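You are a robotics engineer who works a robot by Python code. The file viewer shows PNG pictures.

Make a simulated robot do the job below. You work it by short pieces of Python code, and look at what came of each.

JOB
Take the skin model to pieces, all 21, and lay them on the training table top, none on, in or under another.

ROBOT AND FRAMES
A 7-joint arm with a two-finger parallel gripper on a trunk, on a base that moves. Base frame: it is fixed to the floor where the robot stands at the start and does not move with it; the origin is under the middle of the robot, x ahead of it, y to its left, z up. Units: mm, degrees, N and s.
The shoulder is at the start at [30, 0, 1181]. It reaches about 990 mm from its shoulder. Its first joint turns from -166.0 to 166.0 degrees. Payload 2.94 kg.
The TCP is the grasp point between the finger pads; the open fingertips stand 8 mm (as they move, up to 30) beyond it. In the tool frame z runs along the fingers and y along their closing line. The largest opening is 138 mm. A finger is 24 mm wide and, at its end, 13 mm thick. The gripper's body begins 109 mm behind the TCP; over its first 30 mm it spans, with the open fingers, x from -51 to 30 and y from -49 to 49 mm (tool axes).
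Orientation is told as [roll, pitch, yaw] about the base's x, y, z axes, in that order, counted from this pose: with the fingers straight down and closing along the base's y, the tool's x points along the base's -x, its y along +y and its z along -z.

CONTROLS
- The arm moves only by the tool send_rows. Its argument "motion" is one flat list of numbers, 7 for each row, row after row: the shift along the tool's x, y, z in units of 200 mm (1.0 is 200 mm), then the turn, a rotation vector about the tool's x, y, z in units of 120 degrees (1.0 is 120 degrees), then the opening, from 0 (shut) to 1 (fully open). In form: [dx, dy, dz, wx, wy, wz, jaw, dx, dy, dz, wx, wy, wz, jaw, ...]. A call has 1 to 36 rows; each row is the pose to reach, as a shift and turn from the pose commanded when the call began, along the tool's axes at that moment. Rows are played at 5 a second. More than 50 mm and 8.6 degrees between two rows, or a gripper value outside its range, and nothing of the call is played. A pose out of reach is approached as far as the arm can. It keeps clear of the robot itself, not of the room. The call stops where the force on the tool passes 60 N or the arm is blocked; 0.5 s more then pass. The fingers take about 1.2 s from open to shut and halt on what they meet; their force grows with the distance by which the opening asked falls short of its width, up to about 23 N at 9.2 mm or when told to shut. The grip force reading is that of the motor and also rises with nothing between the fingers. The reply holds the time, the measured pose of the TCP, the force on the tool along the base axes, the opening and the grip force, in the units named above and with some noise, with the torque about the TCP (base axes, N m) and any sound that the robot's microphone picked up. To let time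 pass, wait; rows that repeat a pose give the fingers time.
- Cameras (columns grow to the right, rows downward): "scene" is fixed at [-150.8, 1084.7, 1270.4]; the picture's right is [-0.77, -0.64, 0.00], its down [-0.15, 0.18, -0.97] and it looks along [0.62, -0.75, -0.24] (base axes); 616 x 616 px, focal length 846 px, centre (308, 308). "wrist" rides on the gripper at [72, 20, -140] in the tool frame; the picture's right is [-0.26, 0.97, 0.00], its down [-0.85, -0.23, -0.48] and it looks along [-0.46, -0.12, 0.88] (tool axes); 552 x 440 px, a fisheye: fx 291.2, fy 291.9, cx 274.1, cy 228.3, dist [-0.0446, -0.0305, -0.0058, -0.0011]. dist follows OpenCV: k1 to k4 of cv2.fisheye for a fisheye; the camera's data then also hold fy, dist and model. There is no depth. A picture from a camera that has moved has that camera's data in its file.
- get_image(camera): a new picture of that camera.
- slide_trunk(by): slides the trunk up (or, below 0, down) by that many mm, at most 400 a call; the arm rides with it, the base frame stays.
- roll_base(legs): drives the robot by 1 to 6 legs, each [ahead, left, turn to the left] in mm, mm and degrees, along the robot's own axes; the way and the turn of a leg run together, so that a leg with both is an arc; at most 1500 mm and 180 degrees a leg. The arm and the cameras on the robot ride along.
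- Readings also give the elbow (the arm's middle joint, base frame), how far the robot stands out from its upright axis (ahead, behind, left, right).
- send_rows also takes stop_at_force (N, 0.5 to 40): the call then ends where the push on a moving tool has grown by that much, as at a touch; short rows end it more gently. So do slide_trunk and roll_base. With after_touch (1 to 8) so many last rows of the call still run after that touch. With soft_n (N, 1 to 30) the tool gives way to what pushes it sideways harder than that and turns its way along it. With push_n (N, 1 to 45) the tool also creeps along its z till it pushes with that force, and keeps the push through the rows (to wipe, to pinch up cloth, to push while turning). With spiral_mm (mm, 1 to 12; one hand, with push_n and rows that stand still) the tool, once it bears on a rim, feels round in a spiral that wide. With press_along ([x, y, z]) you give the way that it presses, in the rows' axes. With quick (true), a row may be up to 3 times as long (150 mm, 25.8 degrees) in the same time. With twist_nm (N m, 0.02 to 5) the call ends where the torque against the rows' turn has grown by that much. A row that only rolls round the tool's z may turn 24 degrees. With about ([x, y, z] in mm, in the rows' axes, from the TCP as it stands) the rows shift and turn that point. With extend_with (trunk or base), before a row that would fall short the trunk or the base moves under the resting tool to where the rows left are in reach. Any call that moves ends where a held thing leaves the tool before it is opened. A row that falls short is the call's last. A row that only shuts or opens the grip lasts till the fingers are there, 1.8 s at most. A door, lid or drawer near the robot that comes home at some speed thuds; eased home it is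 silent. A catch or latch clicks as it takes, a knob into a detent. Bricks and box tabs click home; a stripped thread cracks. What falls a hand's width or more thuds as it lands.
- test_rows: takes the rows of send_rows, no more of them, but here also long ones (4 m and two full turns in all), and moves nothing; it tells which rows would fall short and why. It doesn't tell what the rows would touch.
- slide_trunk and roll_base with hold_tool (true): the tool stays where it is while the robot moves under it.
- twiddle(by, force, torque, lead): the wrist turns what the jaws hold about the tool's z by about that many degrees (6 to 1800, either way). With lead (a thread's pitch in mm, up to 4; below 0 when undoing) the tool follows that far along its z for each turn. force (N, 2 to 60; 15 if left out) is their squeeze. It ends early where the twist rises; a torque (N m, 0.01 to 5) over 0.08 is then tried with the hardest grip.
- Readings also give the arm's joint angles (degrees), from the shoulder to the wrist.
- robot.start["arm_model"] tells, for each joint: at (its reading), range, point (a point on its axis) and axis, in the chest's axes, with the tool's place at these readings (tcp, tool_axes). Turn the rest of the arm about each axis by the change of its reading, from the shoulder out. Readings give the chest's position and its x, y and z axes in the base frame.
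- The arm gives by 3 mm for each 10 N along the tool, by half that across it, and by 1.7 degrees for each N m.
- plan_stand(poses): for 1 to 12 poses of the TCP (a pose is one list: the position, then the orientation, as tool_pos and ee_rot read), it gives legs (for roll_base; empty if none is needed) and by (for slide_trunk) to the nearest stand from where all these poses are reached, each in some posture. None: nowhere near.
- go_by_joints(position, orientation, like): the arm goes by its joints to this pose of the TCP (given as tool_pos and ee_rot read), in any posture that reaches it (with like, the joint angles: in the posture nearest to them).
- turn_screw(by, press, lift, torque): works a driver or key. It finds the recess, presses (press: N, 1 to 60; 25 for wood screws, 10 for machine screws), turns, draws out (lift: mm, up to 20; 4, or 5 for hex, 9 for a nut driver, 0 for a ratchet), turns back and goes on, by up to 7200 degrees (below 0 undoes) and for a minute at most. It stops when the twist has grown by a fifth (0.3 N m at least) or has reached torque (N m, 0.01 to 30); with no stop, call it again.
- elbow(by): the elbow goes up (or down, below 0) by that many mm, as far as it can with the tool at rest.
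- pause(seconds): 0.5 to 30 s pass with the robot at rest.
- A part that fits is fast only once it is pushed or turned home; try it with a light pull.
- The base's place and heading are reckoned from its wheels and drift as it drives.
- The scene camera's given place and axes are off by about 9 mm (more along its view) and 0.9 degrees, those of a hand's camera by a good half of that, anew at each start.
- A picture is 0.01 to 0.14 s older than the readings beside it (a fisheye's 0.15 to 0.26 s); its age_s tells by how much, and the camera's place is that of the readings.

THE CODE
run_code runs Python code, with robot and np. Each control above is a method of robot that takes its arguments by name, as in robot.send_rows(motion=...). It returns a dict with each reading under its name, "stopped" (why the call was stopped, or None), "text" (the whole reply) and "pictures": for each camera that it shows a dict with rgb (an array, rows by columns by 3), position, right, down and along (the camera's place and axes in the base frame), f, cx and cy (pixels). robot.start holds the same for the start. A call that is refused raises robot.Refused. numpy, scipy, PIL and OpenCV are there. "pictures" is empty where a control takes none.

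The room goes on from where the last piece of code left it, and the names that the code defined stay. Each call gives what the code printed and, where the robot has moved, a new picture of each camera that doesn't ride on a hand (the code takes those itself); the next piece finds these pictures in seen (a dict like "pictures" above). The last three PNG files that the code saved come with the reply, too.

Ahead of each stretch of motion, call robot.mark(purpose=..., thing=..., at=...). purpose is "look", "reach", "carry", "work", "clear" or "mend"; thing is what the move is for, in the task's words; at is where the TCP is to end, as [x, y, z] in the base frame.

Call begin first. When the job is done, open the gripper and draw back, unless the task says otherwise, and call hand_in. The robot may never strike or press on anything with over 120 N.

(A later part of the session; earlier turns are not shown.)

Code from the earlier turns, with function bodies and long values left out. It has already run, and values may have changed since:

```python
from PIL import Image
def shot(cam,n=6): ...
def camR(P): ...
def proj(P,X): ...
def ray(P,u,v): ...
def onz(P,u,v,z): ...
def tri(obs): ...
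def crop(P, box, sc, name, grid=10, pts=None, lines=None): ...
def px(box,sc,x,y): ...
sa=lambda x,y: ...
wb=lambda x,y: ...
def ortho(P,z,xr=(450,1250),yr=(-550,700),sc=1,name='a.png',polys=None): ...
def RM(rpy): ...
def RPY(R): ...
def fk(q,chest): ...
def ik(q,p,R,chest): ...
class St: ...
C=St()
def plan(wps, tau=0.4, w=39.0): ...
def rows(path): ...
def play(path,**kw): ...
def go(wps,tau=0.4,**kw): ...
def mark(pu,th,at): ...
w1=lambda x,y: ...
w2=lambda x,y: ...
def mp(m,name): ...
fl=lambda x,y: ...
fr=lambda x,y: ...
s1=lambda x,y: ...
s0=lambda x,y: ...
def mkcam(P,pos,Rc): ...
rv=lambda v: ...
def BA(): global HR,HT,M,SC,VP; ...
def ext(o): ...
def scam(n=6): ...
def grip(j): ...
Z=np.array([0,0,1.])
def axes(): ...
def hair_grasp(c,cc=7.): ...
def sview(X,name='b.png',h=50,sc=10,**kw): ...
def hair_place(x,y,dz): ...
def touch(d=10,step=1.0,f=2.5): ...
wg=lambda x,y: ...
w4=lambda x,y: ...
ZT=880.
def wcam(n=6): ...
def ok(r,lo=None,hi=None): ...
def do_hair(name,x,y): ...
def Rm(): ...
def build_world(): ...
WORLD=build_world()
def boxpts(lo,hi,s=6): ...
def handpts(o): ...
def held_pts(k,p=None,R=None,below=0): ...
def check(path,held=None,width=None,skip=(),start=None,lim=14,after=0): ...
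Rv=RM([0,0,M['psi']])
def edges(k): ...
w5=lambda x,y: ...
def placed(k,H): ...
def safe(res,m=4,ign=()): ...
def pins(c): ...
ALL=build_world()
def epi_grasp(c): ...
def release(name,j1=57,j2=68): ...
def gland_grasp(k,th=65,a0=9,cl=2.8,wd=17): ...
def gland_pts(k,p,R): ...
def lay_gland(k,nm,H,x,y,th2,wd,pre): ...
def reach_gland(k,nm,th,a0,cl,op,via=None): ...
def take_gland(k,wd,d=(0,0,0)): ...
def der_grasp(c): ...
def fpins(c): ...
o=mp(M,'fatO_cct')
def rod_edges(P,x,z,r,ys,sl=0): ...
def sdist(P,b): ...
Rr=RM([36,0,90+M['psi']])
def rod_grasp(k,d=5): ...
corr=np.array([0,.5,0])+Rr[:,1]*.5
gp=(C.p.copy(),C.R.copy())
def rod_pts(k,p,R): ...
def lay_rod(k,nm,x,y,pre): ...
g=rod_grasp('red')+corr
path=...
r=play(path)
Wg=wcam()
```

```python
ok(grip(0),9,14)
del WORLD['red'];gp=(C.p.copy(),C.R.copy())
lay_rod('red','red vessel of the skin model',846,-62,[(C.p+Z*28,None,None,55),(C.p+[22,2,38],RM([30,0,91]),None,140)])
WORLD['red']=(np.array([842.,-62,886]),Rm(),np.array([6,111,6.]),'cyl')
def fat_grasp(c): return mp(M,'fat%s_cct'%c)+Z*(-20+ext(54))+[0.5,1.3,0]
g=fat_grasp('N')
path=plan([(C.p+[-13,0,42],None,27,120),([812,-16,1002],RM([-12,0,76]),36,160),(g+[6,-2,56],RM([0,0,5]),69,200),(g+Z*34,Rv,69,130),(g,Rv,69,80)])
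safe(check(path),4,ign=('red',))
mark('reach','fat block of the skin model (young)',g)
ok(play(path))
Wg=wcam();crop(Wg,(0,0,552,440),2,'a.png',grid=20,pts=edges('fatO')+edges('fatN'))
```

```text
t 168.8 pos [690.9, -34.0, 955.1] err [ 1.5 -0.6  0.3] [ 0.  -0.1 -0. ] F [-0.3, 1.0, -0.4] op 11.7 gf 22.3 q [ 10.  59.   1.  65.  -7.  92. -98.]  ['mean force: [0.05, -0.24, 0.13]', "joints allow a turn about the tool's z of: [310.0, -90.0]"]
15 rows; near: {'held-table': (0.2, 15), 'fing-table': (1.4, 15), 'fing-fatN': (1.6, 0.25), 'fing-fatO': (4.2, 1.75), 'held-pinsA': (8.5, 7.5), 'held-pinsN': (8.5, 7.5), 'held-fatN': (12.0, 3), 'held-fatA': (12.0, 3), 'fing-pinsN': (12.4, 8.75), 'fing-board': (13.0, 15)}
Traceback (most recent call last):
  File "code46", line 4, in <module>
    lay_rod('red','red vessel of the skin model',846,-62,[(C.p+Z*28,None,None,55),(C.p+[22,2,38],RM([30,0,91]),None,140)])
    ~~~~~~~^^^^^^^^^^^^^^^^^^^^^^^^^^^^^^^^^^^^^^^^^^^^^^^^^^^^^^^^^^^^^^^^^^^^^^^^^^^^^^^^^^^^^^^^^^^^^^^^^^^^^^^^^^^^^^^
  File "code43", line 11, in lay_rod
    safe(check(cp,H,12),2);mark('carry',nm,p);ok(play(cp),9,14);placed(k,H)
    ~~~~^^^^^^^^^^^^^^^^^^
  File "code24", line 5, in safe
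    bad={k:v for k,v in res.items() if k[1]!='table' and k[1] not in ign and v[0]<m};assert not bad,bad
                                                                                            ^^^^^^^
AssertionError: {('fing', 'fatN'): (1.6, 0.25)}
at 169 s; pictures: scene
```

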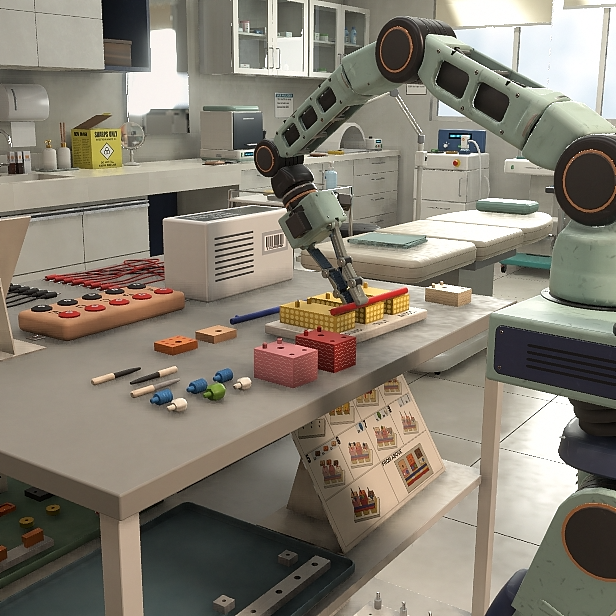

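```python
def safe(res,m=4,ign=()):
    bad={k:v for k,v in res.items() if k[1]!='table' and k[1] not in ign and v[0]<m and not (v[1]<=.25 and v[0]>0)};assert not bad,bad
lay_rod('red','red vessel of the skin model',846,-62,[(C.p+Z*28,None,None,55),(C.p+[22,2,38],RM([30,0,91]),None,140)])
WORLD['red']=(np.array([842.,-62,886]),Rm(),np.array([6,111,6.]),'cyl')
def fat_grasp(c): return mp(M,'fat%s_cct'%c)+Z*(-20+ext(54))+[0.5,1.3,0]
g=fat_grasp('N')
path=plan([(C.p+[-13,0,42],None,27,120),([812,-16,1002],RM([-12,0,76]),36,160),(g+[6,-2,56],RM([0,0,5]),69,200),(g+Z*34,Rv,69,130),(g,Rv,69,80)])
safe(check(path),4,ign=('red',))
mark('reach','fat block of the skin model (young)',g)
ok(play(path))
Wg=wcam();crop(Wg,(0,0,552,440),2,'a.png',grid=20,pts=edges('fatO')+edges('fatN'))
```

```text
15 rows; near: {'held-table': (0.2, 15), 'fing-table': (1.4, 15), 'fing-fatN': (1.6, 0.25), 'fing-fatO': (4.2, 1.75), 'held-pinsA': (8.5, 7.5), 'held-pinsN': (8.5, 7.5), 'held-fatN': (12.0, 3), 'held-fatA': (12.0, 3), 'fing-pinsN': (12.4, 8.75), 'fing-board': (13.0, 15)}
t 172.1 pos [838.5, -20.7, 913.9] err [ 0.2 -1.8 -0.1] [-0.1  0.2  0.1] F [0.8, 0.3, 0.0] op 11.7 gf 23.2 q [ 14.  47.   6.  90.  -3.  28. -99.]  ["joints allow a turn about the tool's z of: [320.0, -110.0]"]
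t 173.6 pos [839.6, -20.1, 915.2] err [ 1.3 -1.2 -1.3] [-0.   0.2  0.1] F [0.3, -0.4, -0.1] op 26.7 gf 0.1 q [ 14.  46.   6.  90.  -3.  28. -98.]  ["joints allow a turn about the tool's z of: [320.0, -110.0]"]
19 rows; near: {'fing-red': (2.1, 0.25), 'fing-table': (2.2, 0.25), 'fing-fatN': (6.2, 17), 'fing-board': (9.9, 0.25), 'fing-fatO': (10.5, 16.75), 'fing-vein': (12.2, 0.25)}
t 177.7 pos [726.3, 7.2, 937.8] err [-1.  -2.1 -1. ] [0.1 0.1 0.1] F [-0.1, -1.1, 0.0] op 69.5 gf 0.1 q [ -5.  39. -16. 100.  15.  44. -19.]  ["joints allow a turn about the tool's z of: [230.0, -210.0]"]
at 178 s; pictures: scene, t2.png, c.png, a.png
```

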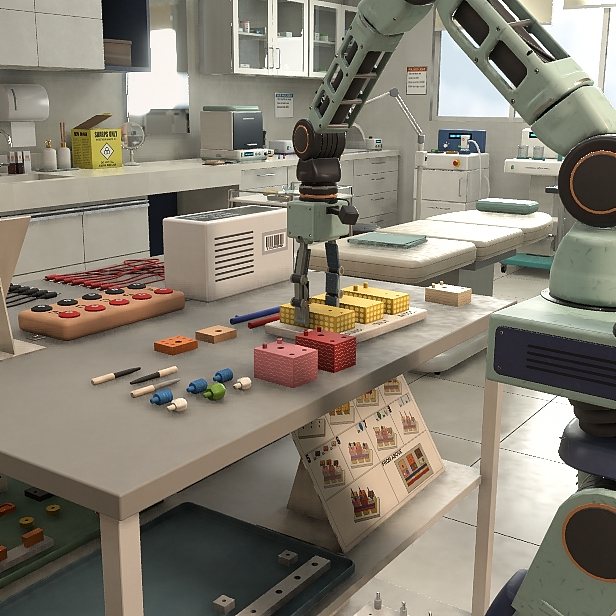

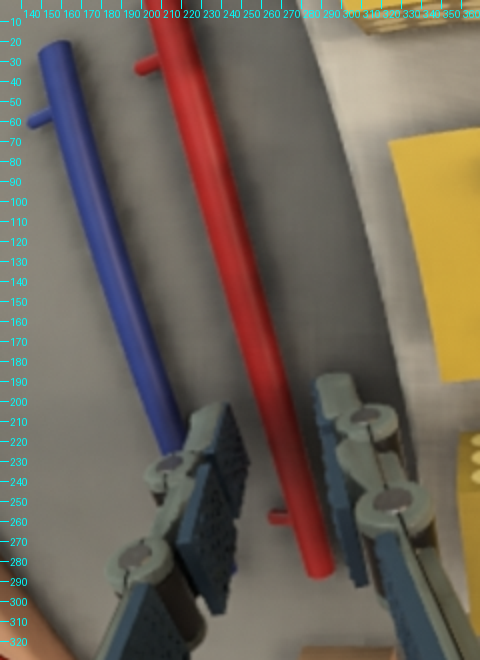

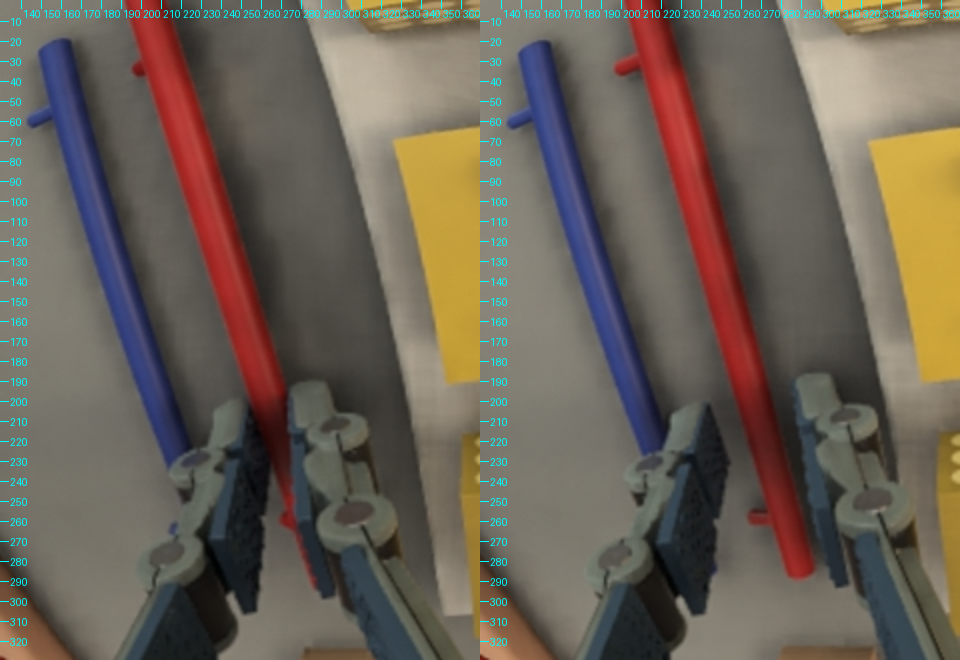

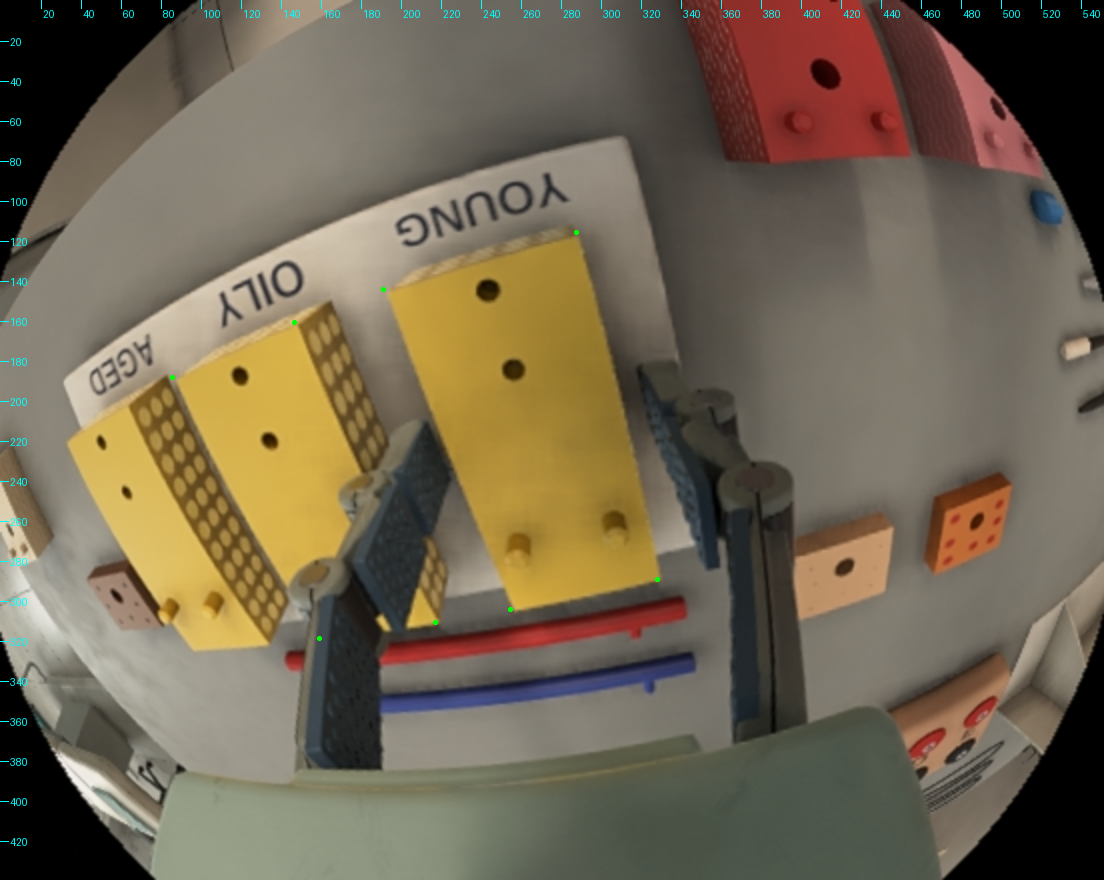

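```python
ok(grip(45),49,56)
del WORLD['fatN'],WORLD['pinsN'];H=held_pts('fatN');z0=C.p[2]
mark('work','fat block of the skin model (young)',C.p+Z*30)
ok(go([(C.p+Z*30,None,None,50)]),49,56)
Sx=sview(mp(M,'fatO_cct')+[0,30,0],h=60,sc=8)
Wg=wcam();crop(Wg,(0,0,552,440),2,'a.png',grid=20,pts=edges('fatO')+edges('board'))
```

```text
t 178.4 pos [726.3, 7.1, 937.9] err [-1.  -2.2 -0.9] [0.1 0.1 0.1] F [0.4, -0.2, 0.0] op 54.3 gf 20.8 q [ -5.  39. -16. 100.  15.  44. -19.]  ['mean force: [0.15, -0.15, -0.05]', "joints allow a turn about the tool's z of: [230.0, -210.0]"]
t 179.8 pos [727.7, 9.5, 969.2] err [0.4 0.2 0.4] [0.1 0.1 0.1] F [-0.4, 0.7, -1.6] op 54.3 gf 19.9 q [ -6.  36. -17.  99.  13.  48. -18.]  ["joints allow a turn about the tool's z of: [220.0, -210.0]"]
at 180 s; pictures: scene, b.png, a.png
```

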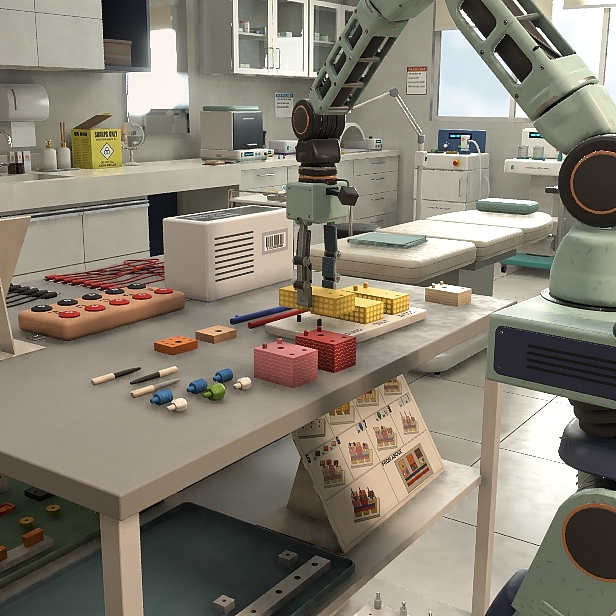

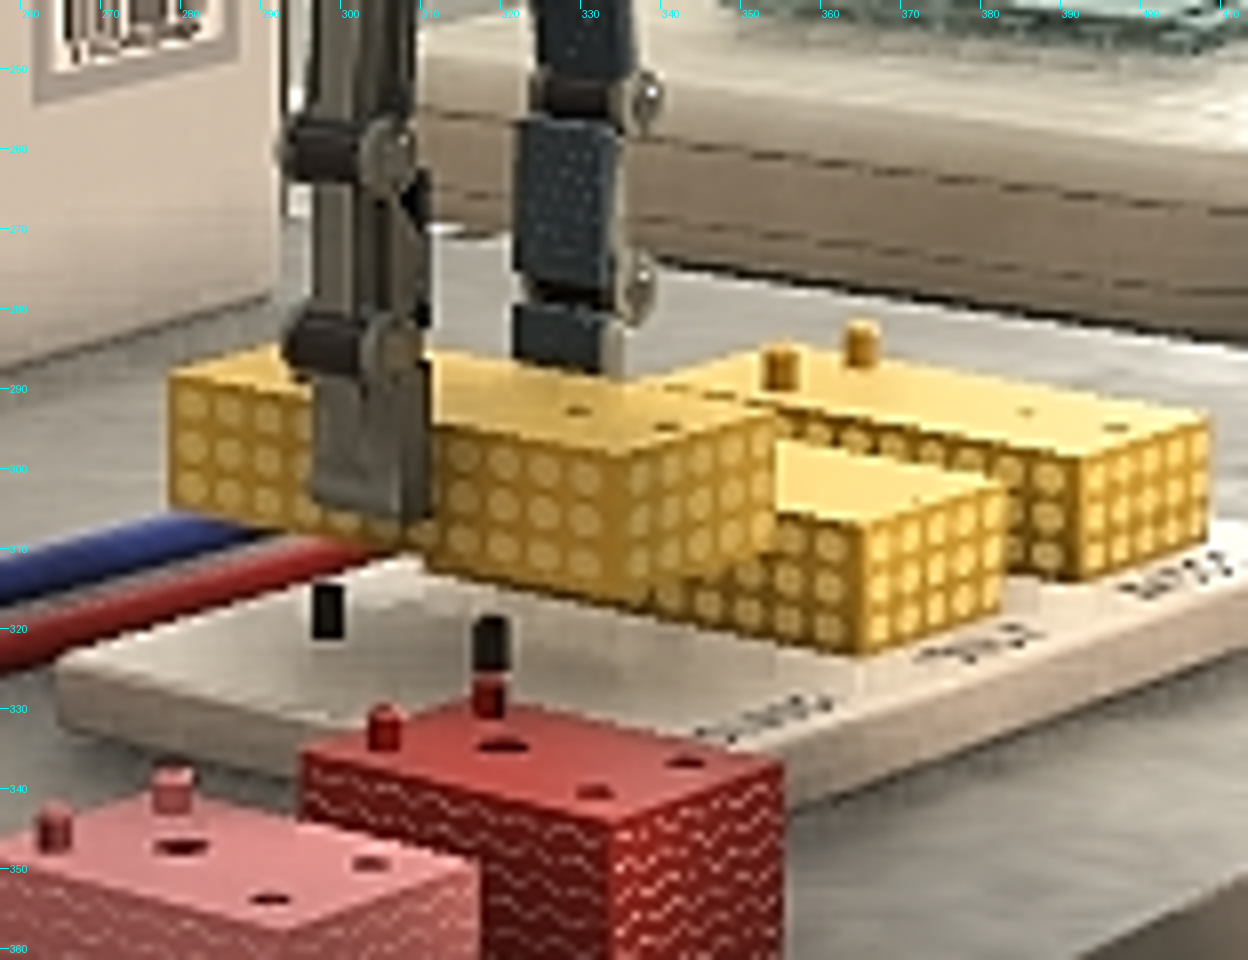

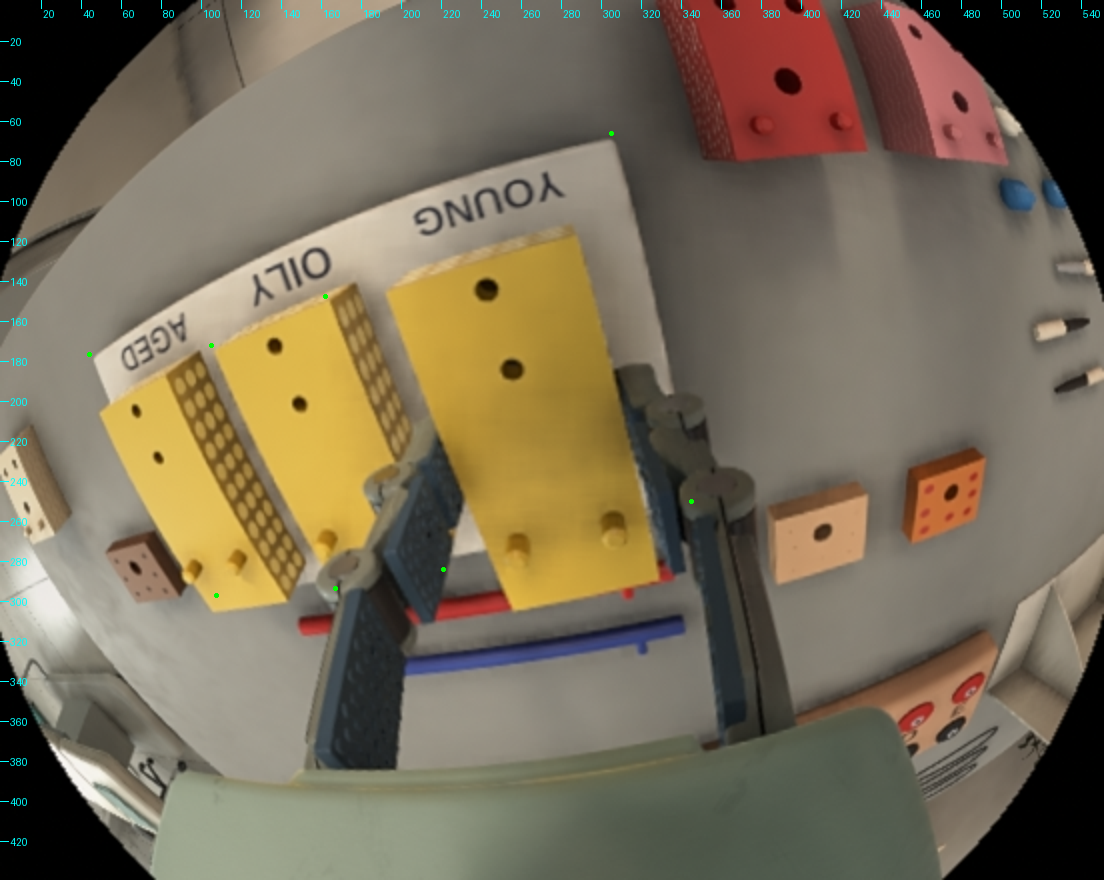

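```python
def bpins(c): WORLD['pins'+c]=(mp(M,'fat%s_ccb'%c)+Rm()@[15,0,6],Rm(),np.array([32,5,6.]))
bpins('N')
p=np.array([742,211,z0-19.3]);nm='fat block of the skin model (young)'
cp=plan([(C.p+[13,70,0],None,None,170),(p+[0,-10,36],None,None,190),(p+Z*7,None,None,100),(p,None,None,28)])
safe(check(cp,H,54));mark('carry',nm,p);ok(play(cp),49,56);placed('fatN',H)
WORLD['fpN']=(np.array([776,211,915.]),Rm(),np.array([6,20,5.]))
release(nm)
g=fat_grasp('O')
path=plan([(C.p+Z*48,None,69,140),([737,120,990],None,69,220),(g+[2,20,52],None,69,230),(g+Z*34,Rv,69,130),(g,Rv,69,80)])
safe(check(path),3.5)
mark('reach','fat block of the skin model (oily)',g)
r=play(path);ok(r);assert np.linalg.norm(r['force'])<4
ok(grip(45),49,56)
del WORLD['fatO'];bpins('O');H=held_pts('fatO')
p=np.array([742,123,C.p[2]-19.3]);nm='fat block of the skin model (oily)'
cp=plan([(C.p+Z*32,None,None,65),(C.p+[11,150,32],None,None,190),(p+[0,-6,40],None,None,150),(p+Z*7,None,None,100),(p,None,None,28)])
safe(check(cp,H,54));mark('carry',nm,p);ok(play(cp),49,56);placed('fatO',H)
WORLD['fpO']=(np.array([776,123,915.]),Rm(),np.array([6,20,5.]))
release(nm)
g=fat_grasp('A')
path=plan([(C.p+Z*48,None,69,140),([737,30,990],None,69,220),(g+[2,20,52],None,69,230),(g+Z*34,Rv,69,130),(g,Rv,69,80)])
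safe(check(path),3.5)
mark('reach','fat block of the skin model (aged)',g)
r=play(path);ok(r)
Wg=wcam();crop(Wg,(0,0,552,440),2,'a.png',grid=20,pts=edges('fatA'),lines=[[[683+a*60,-277+b*27,880] for a,b in[(-1,-1),(-1,1),(0,1),(1,1),(1,-1),(0,-1),(-1,-1)]]])
```

```text
11 rows; near: {'held-table': (-0.1, 11), 'fing-table': (10.3, 11)}
t 182.3 pos [742.5, 209.9, 918.9] err [ 0.5 -1.1 -0.6] [0.1 0.1 0.1] F [-0.6, -0.3, -1.3] op 54.3 gf 20.6 q [-26.  44. -15.  92.  15.  45.   3.]  ["joints allow a turn about the tool's z of: [200.0, -230.0]"]
t 183.1 pos [742.5, 210.6, 920.0] err [ 0.5 -0.4 -0.5] [0.1 0.  0.1] F [0.7, 1.1, -0.2] op 68.2 gf 0.1 q [-26.  44. -15.  93.  15.  45.   3.]  ["joints allow a turn about the tool's z of: [200.0, -230.0]"]
13 rows; near: {'fing-fatN': (4.3, 0.25), 'fing-fatO': (5.4, 10.75), 'fing-fatA': (10.6, 11), 'fing-board': (11.6, 13)}
t 186.0 pos [729.4, -74.9, 939.4] err [ 0.4 -0.4  0.6] [0.1 0.1 0.1] F [-0.4, -0.6, -0.1] op 67.9 gf 0.0 q [  4.  41. -17.  95.  16.  46. -28.]  ["joints allow a turn about the tool's z of: [230.0, -200.0]"]
t 186.8 pos [730.1, -75.0, 936.7] err [ 1.1 -0.5 -2.1] [-0.   0.1 -0. ] F [0.0, -2.2, -0.3] op 54.0 gf 18.7 q [  4.  41. -17.  95.  16.  46. -28.]  ['mean force: [-0.16, -1.25, -0.07]', "joints allow a turn about the tool's z of: [230.0, -200.0]"]
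13 rows; near: {'held-table': (-0.1, 13), 'held-pinsO': (6.7, 2.5), 'fing-table': (10.3, 13), 'fing-board': (11.2, 0.25)}
t 189.7 pos [742.7, 122.9, 918.3] err [ 0.7 -0.1 -1.2] [0.1 0.1 0.1] F [0.1, 0.8, -2.0] op 54.0 gf 18.9 q [-17.  43. -16.  96.  16.  43.  -7.]  ["joints allow a turn about the tool's z of: [210.0, -220.0]"]
t 190.5 pos [742.8, 122.9, 918.9] err [ 0.8 -0.1 -1.6] [0.1 0.  0.1] F [-0.7, -0.4, 0.1] op 67.9 gf 0.1 q [-17.  43. -16.  96.  16.  43.  -7.]  ["joints allow a turn about the tool's z of: [210.0, -220.0]"]
13 rows; near: {'fing-fatO': (4.3, 0.25), 'fing-fatA': (5.4, 10.75), 'fing-fatN': (11.2, 0.75), 'fing-board': (11.6, 13)}
t 193.4 pos [730.8, -158.5, 937.7] err [ 0.2 -0.2 -1.1] [0.1 0.1 0.1] F [-0.3, -0.8, 0.2] op 67.9 gf 0.0 q [ 12.  45. -18.  88.  16.  50. -37.]  ["joints allow a turn about the tool's z of: [240.0, -180.0]"]
at 193 s; pictures: scene, a.png
```

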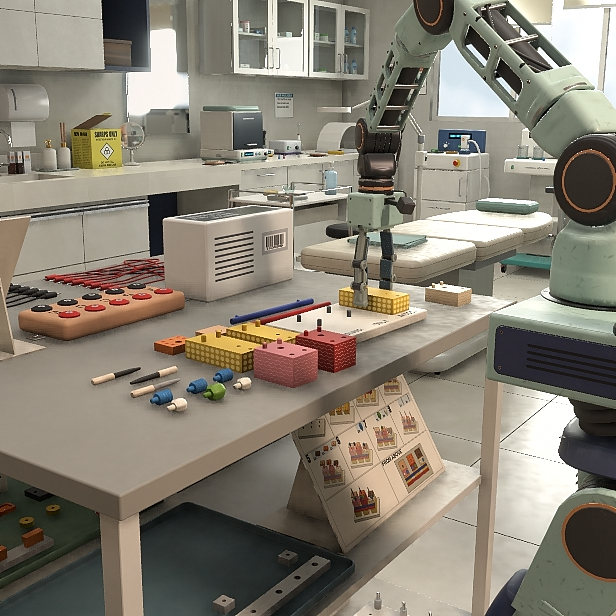

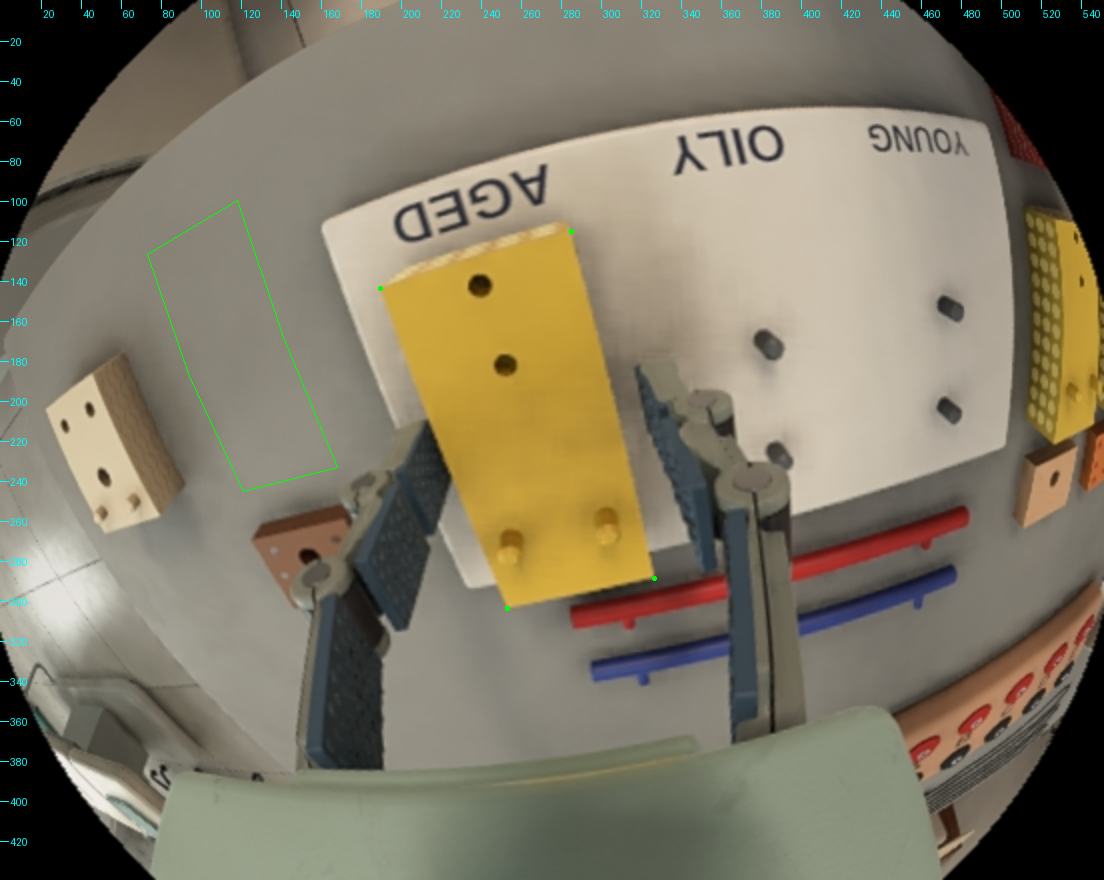

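```python
ok(grip(45),49,56)
del WORLD['fatA'];bpins('A');H=held_pts('fatA')
p=np.array([684,-275,C.p[2]-19.5]);nm='fat block of the skin model (aged)'
cp=plan([(C.p+Z*32,None,None,65),(p+[7,22,50],None,None,170),(p+Z*30,None,None,130),(p+Z*7,None,None,90),(p,None,None,28)])
safe(check(cp,H,54));mark('carry',nm,p);ok(play(cp),49,56);placed('fatA',H)
release(nm)
e=np.array([660,-20,1230.])
path=plan([(C.p+Z*60,None,69,140),(C.p+[-3,25,125],None,85,220),(e,Rv,138,230)])
safe(check(path),3.5);mark('clear','skin model pieces',e);ok(play(path))
Wf=wcam(10);crop(Wf,(60,30,552,330),3,'a.png',grid=20)
ortho(Wf,886,xr=(480,1000),yr=(-480,480),sc=2,name='b.png')
Sf=scam(10);crop(Sf,(60,260,520,440),4,'c.png',grid=20)
```

```text
t 194.2 pos [730.0, -158.7, 939.1] err [-0.6 -0.4  0.3] [ 0.1  0.1 -0. ] F [0.0, -2.7, 0.2] op 54.1 gf 19.1 q [ 12.  45. -18.  88.  16.  50. -37.]  ['mean force: [0.21, -1.03, 0.25]', "joints allow a turn about the tool's z of: [240.0, -180.0]"]
12 rows; near: {'held-table': (-0.3, 12), 'held-pinsA': (8.6, 2.75), 'fing-table': (10.1, 12), 'fing-board': (11.1, 0.25)}
t 196.8 pos [684.3, -275.6, 920.3] err [ 0.3 -0.6  1. ] [-0.1 -0.2 -0. ] F [-0.1, 1.1, -1.4] op 54.1 gf 18.9 q [ 25.  50. -18.  83.  18.  50. -50.]  ["joints allow a turn about the tool's z of: [250.0, -170.0]"]
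t 197.6 pos [683.9, -275.6, 919.5] err [-0.1 -0.6 -0.8] [-0.1 -0.2 -0. ] F [-0.8, 0.2, 0.4] op 68.2 gf 0.1 q [ 25.  49. -18.  83.  18.  50. -50.]  ["joints allow a turn about the tool's z of: [250.0, -170.0]"]
13 rows; near: {'fing-fatA': (4.3, 0.25), 'fing-table': (14.0, 0.25)}
t 200.6 pos [660.6, -19.7, 1231.8] err [0.6 0.3 1.8] [-0.3 -0.3 -0. ] F [0.5, -0.3, 0.5] op 137.8 gf 0.0 q [ -3.  10. -17.  90.   3.  80. -15.]  ["joints allow a turn about the tool's z of: [190.0, -160.0]"]
at 201 s; pictures: scene, a.png, b.png, c.png
```

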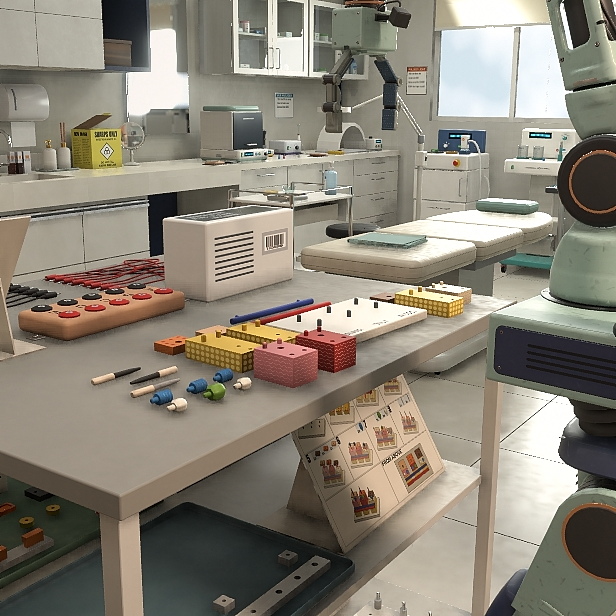

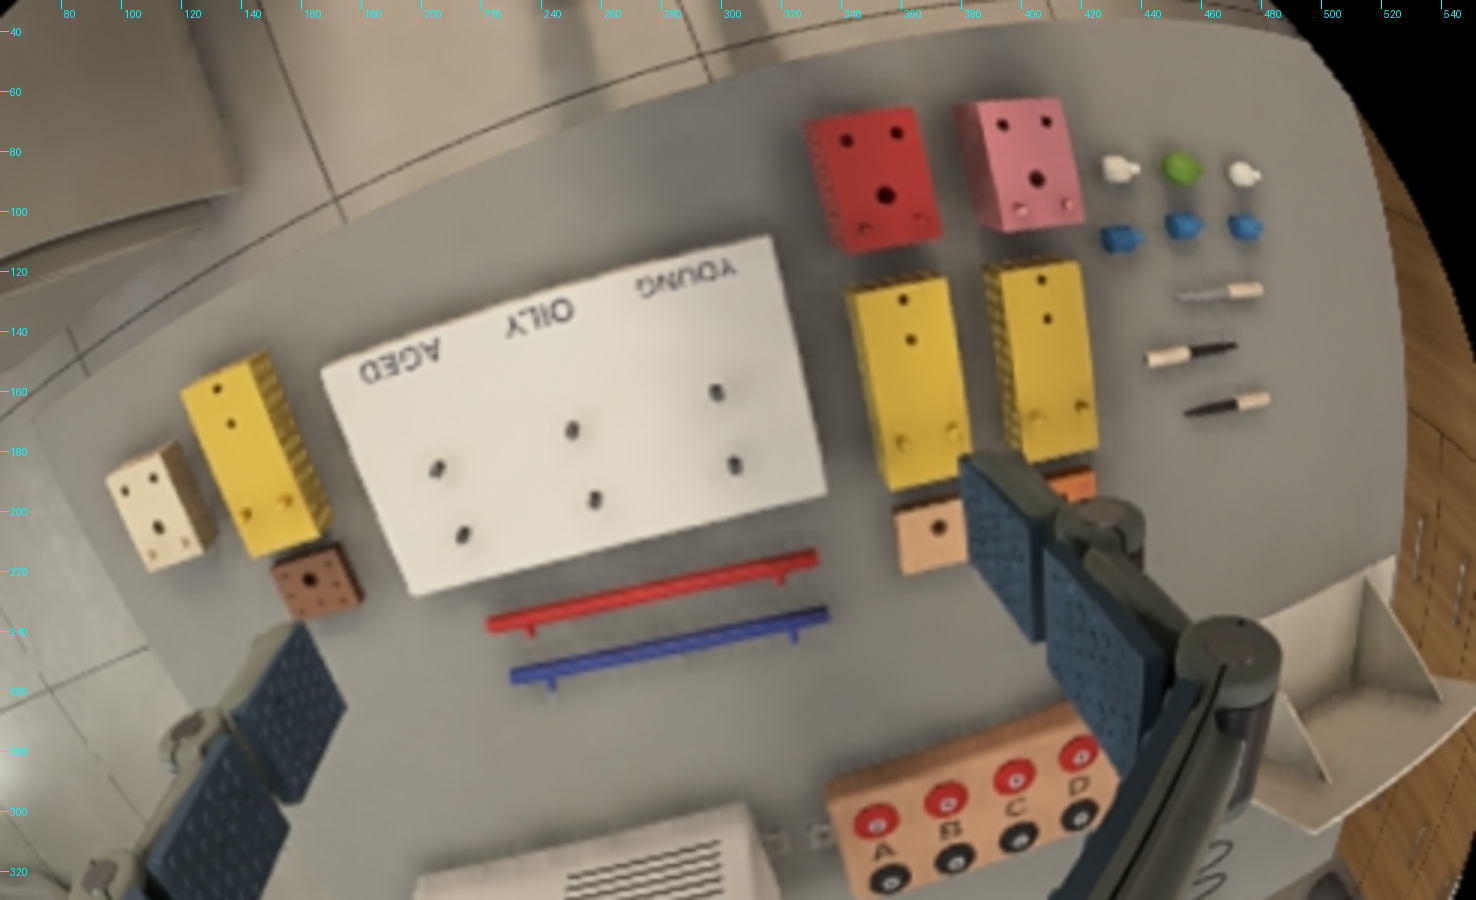

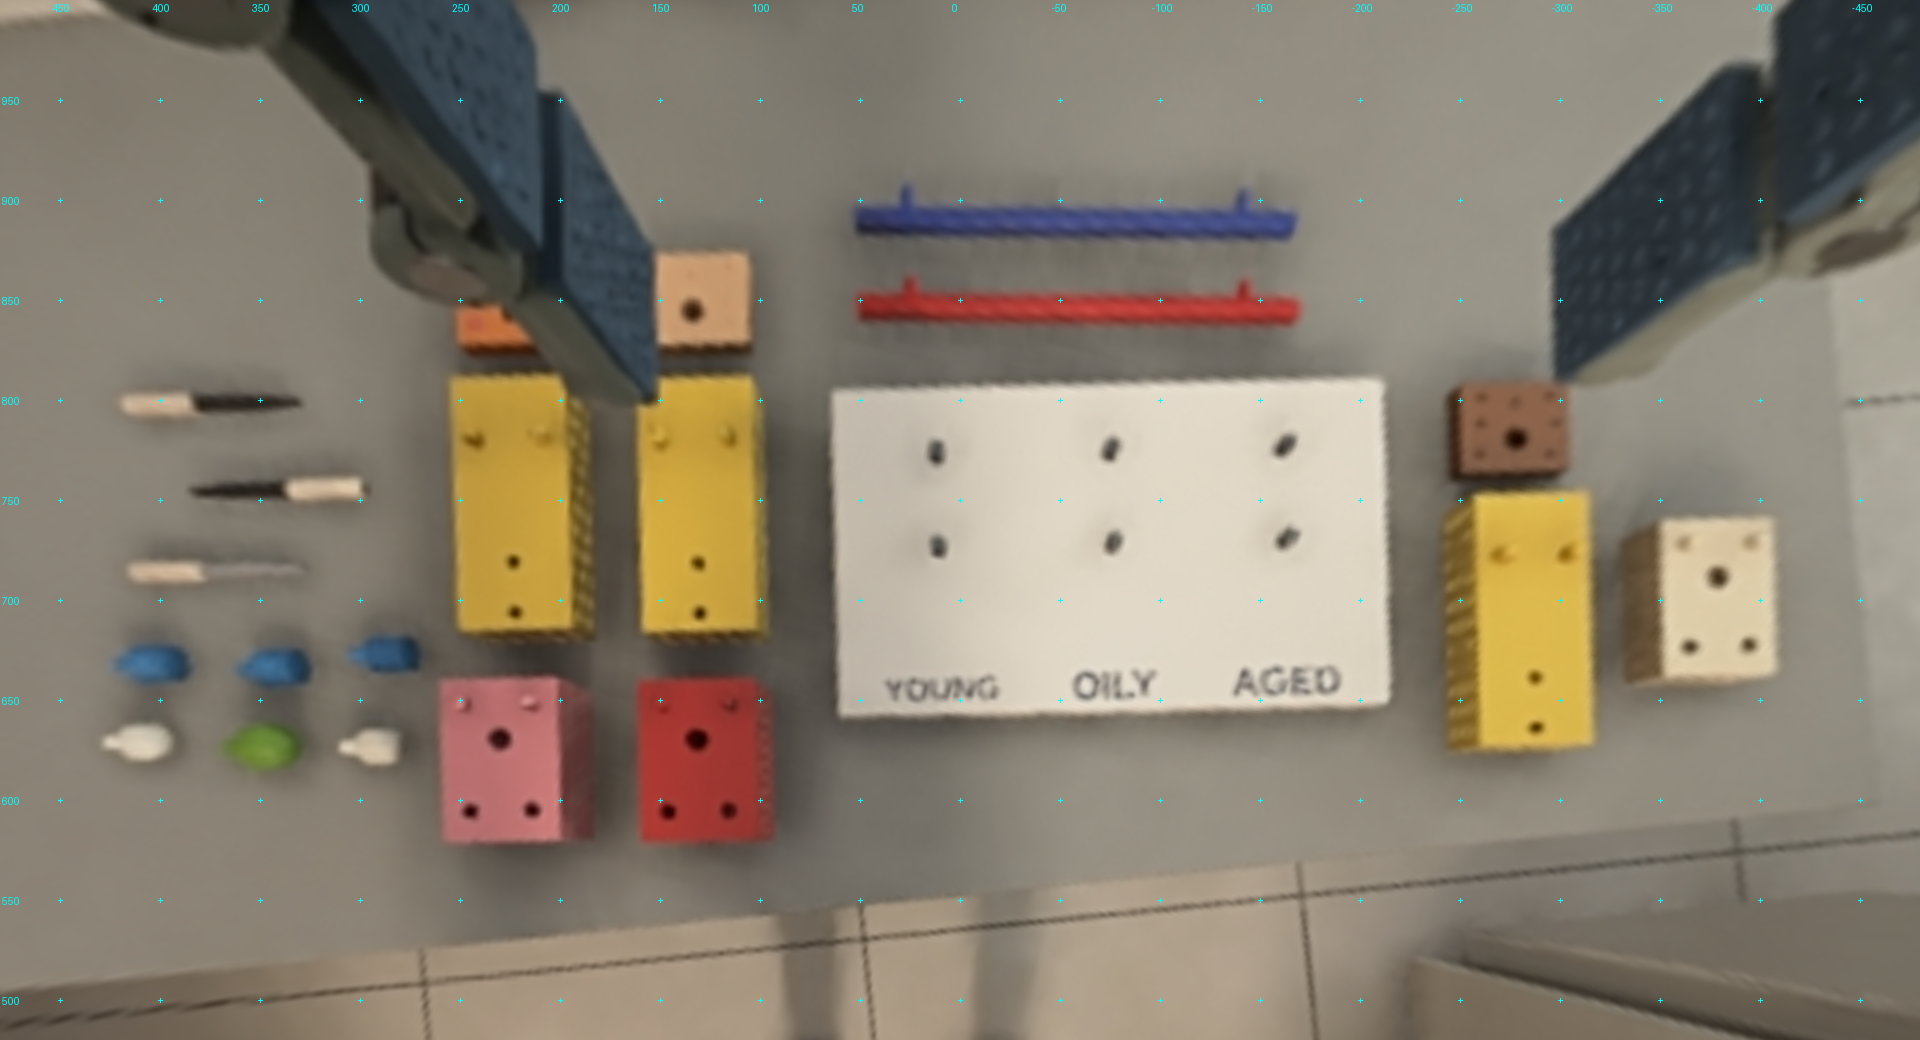

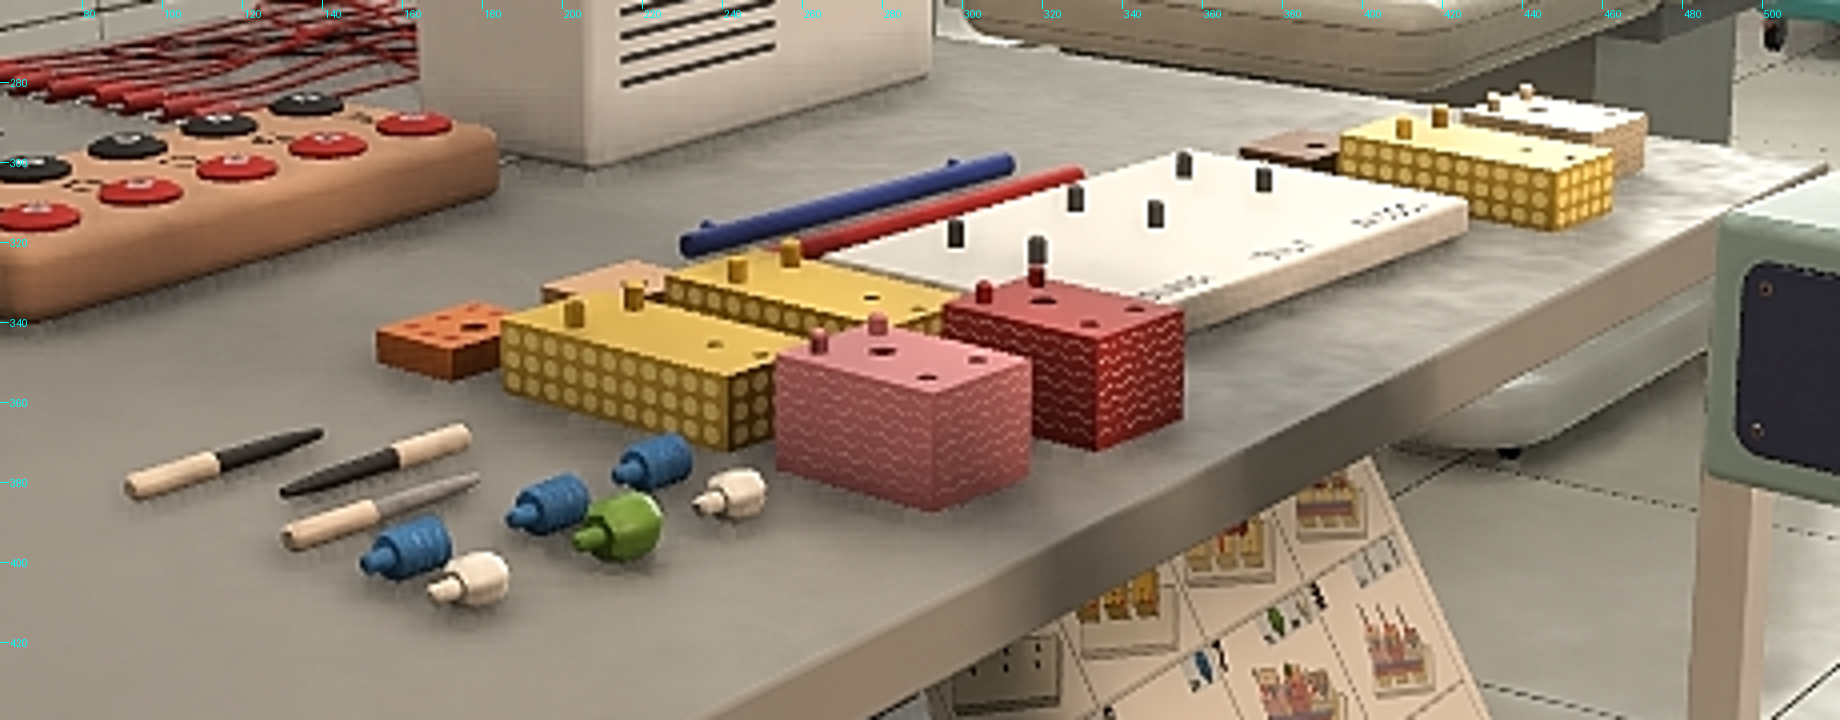

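Request:
hand_in()

```text
Handed in.
```

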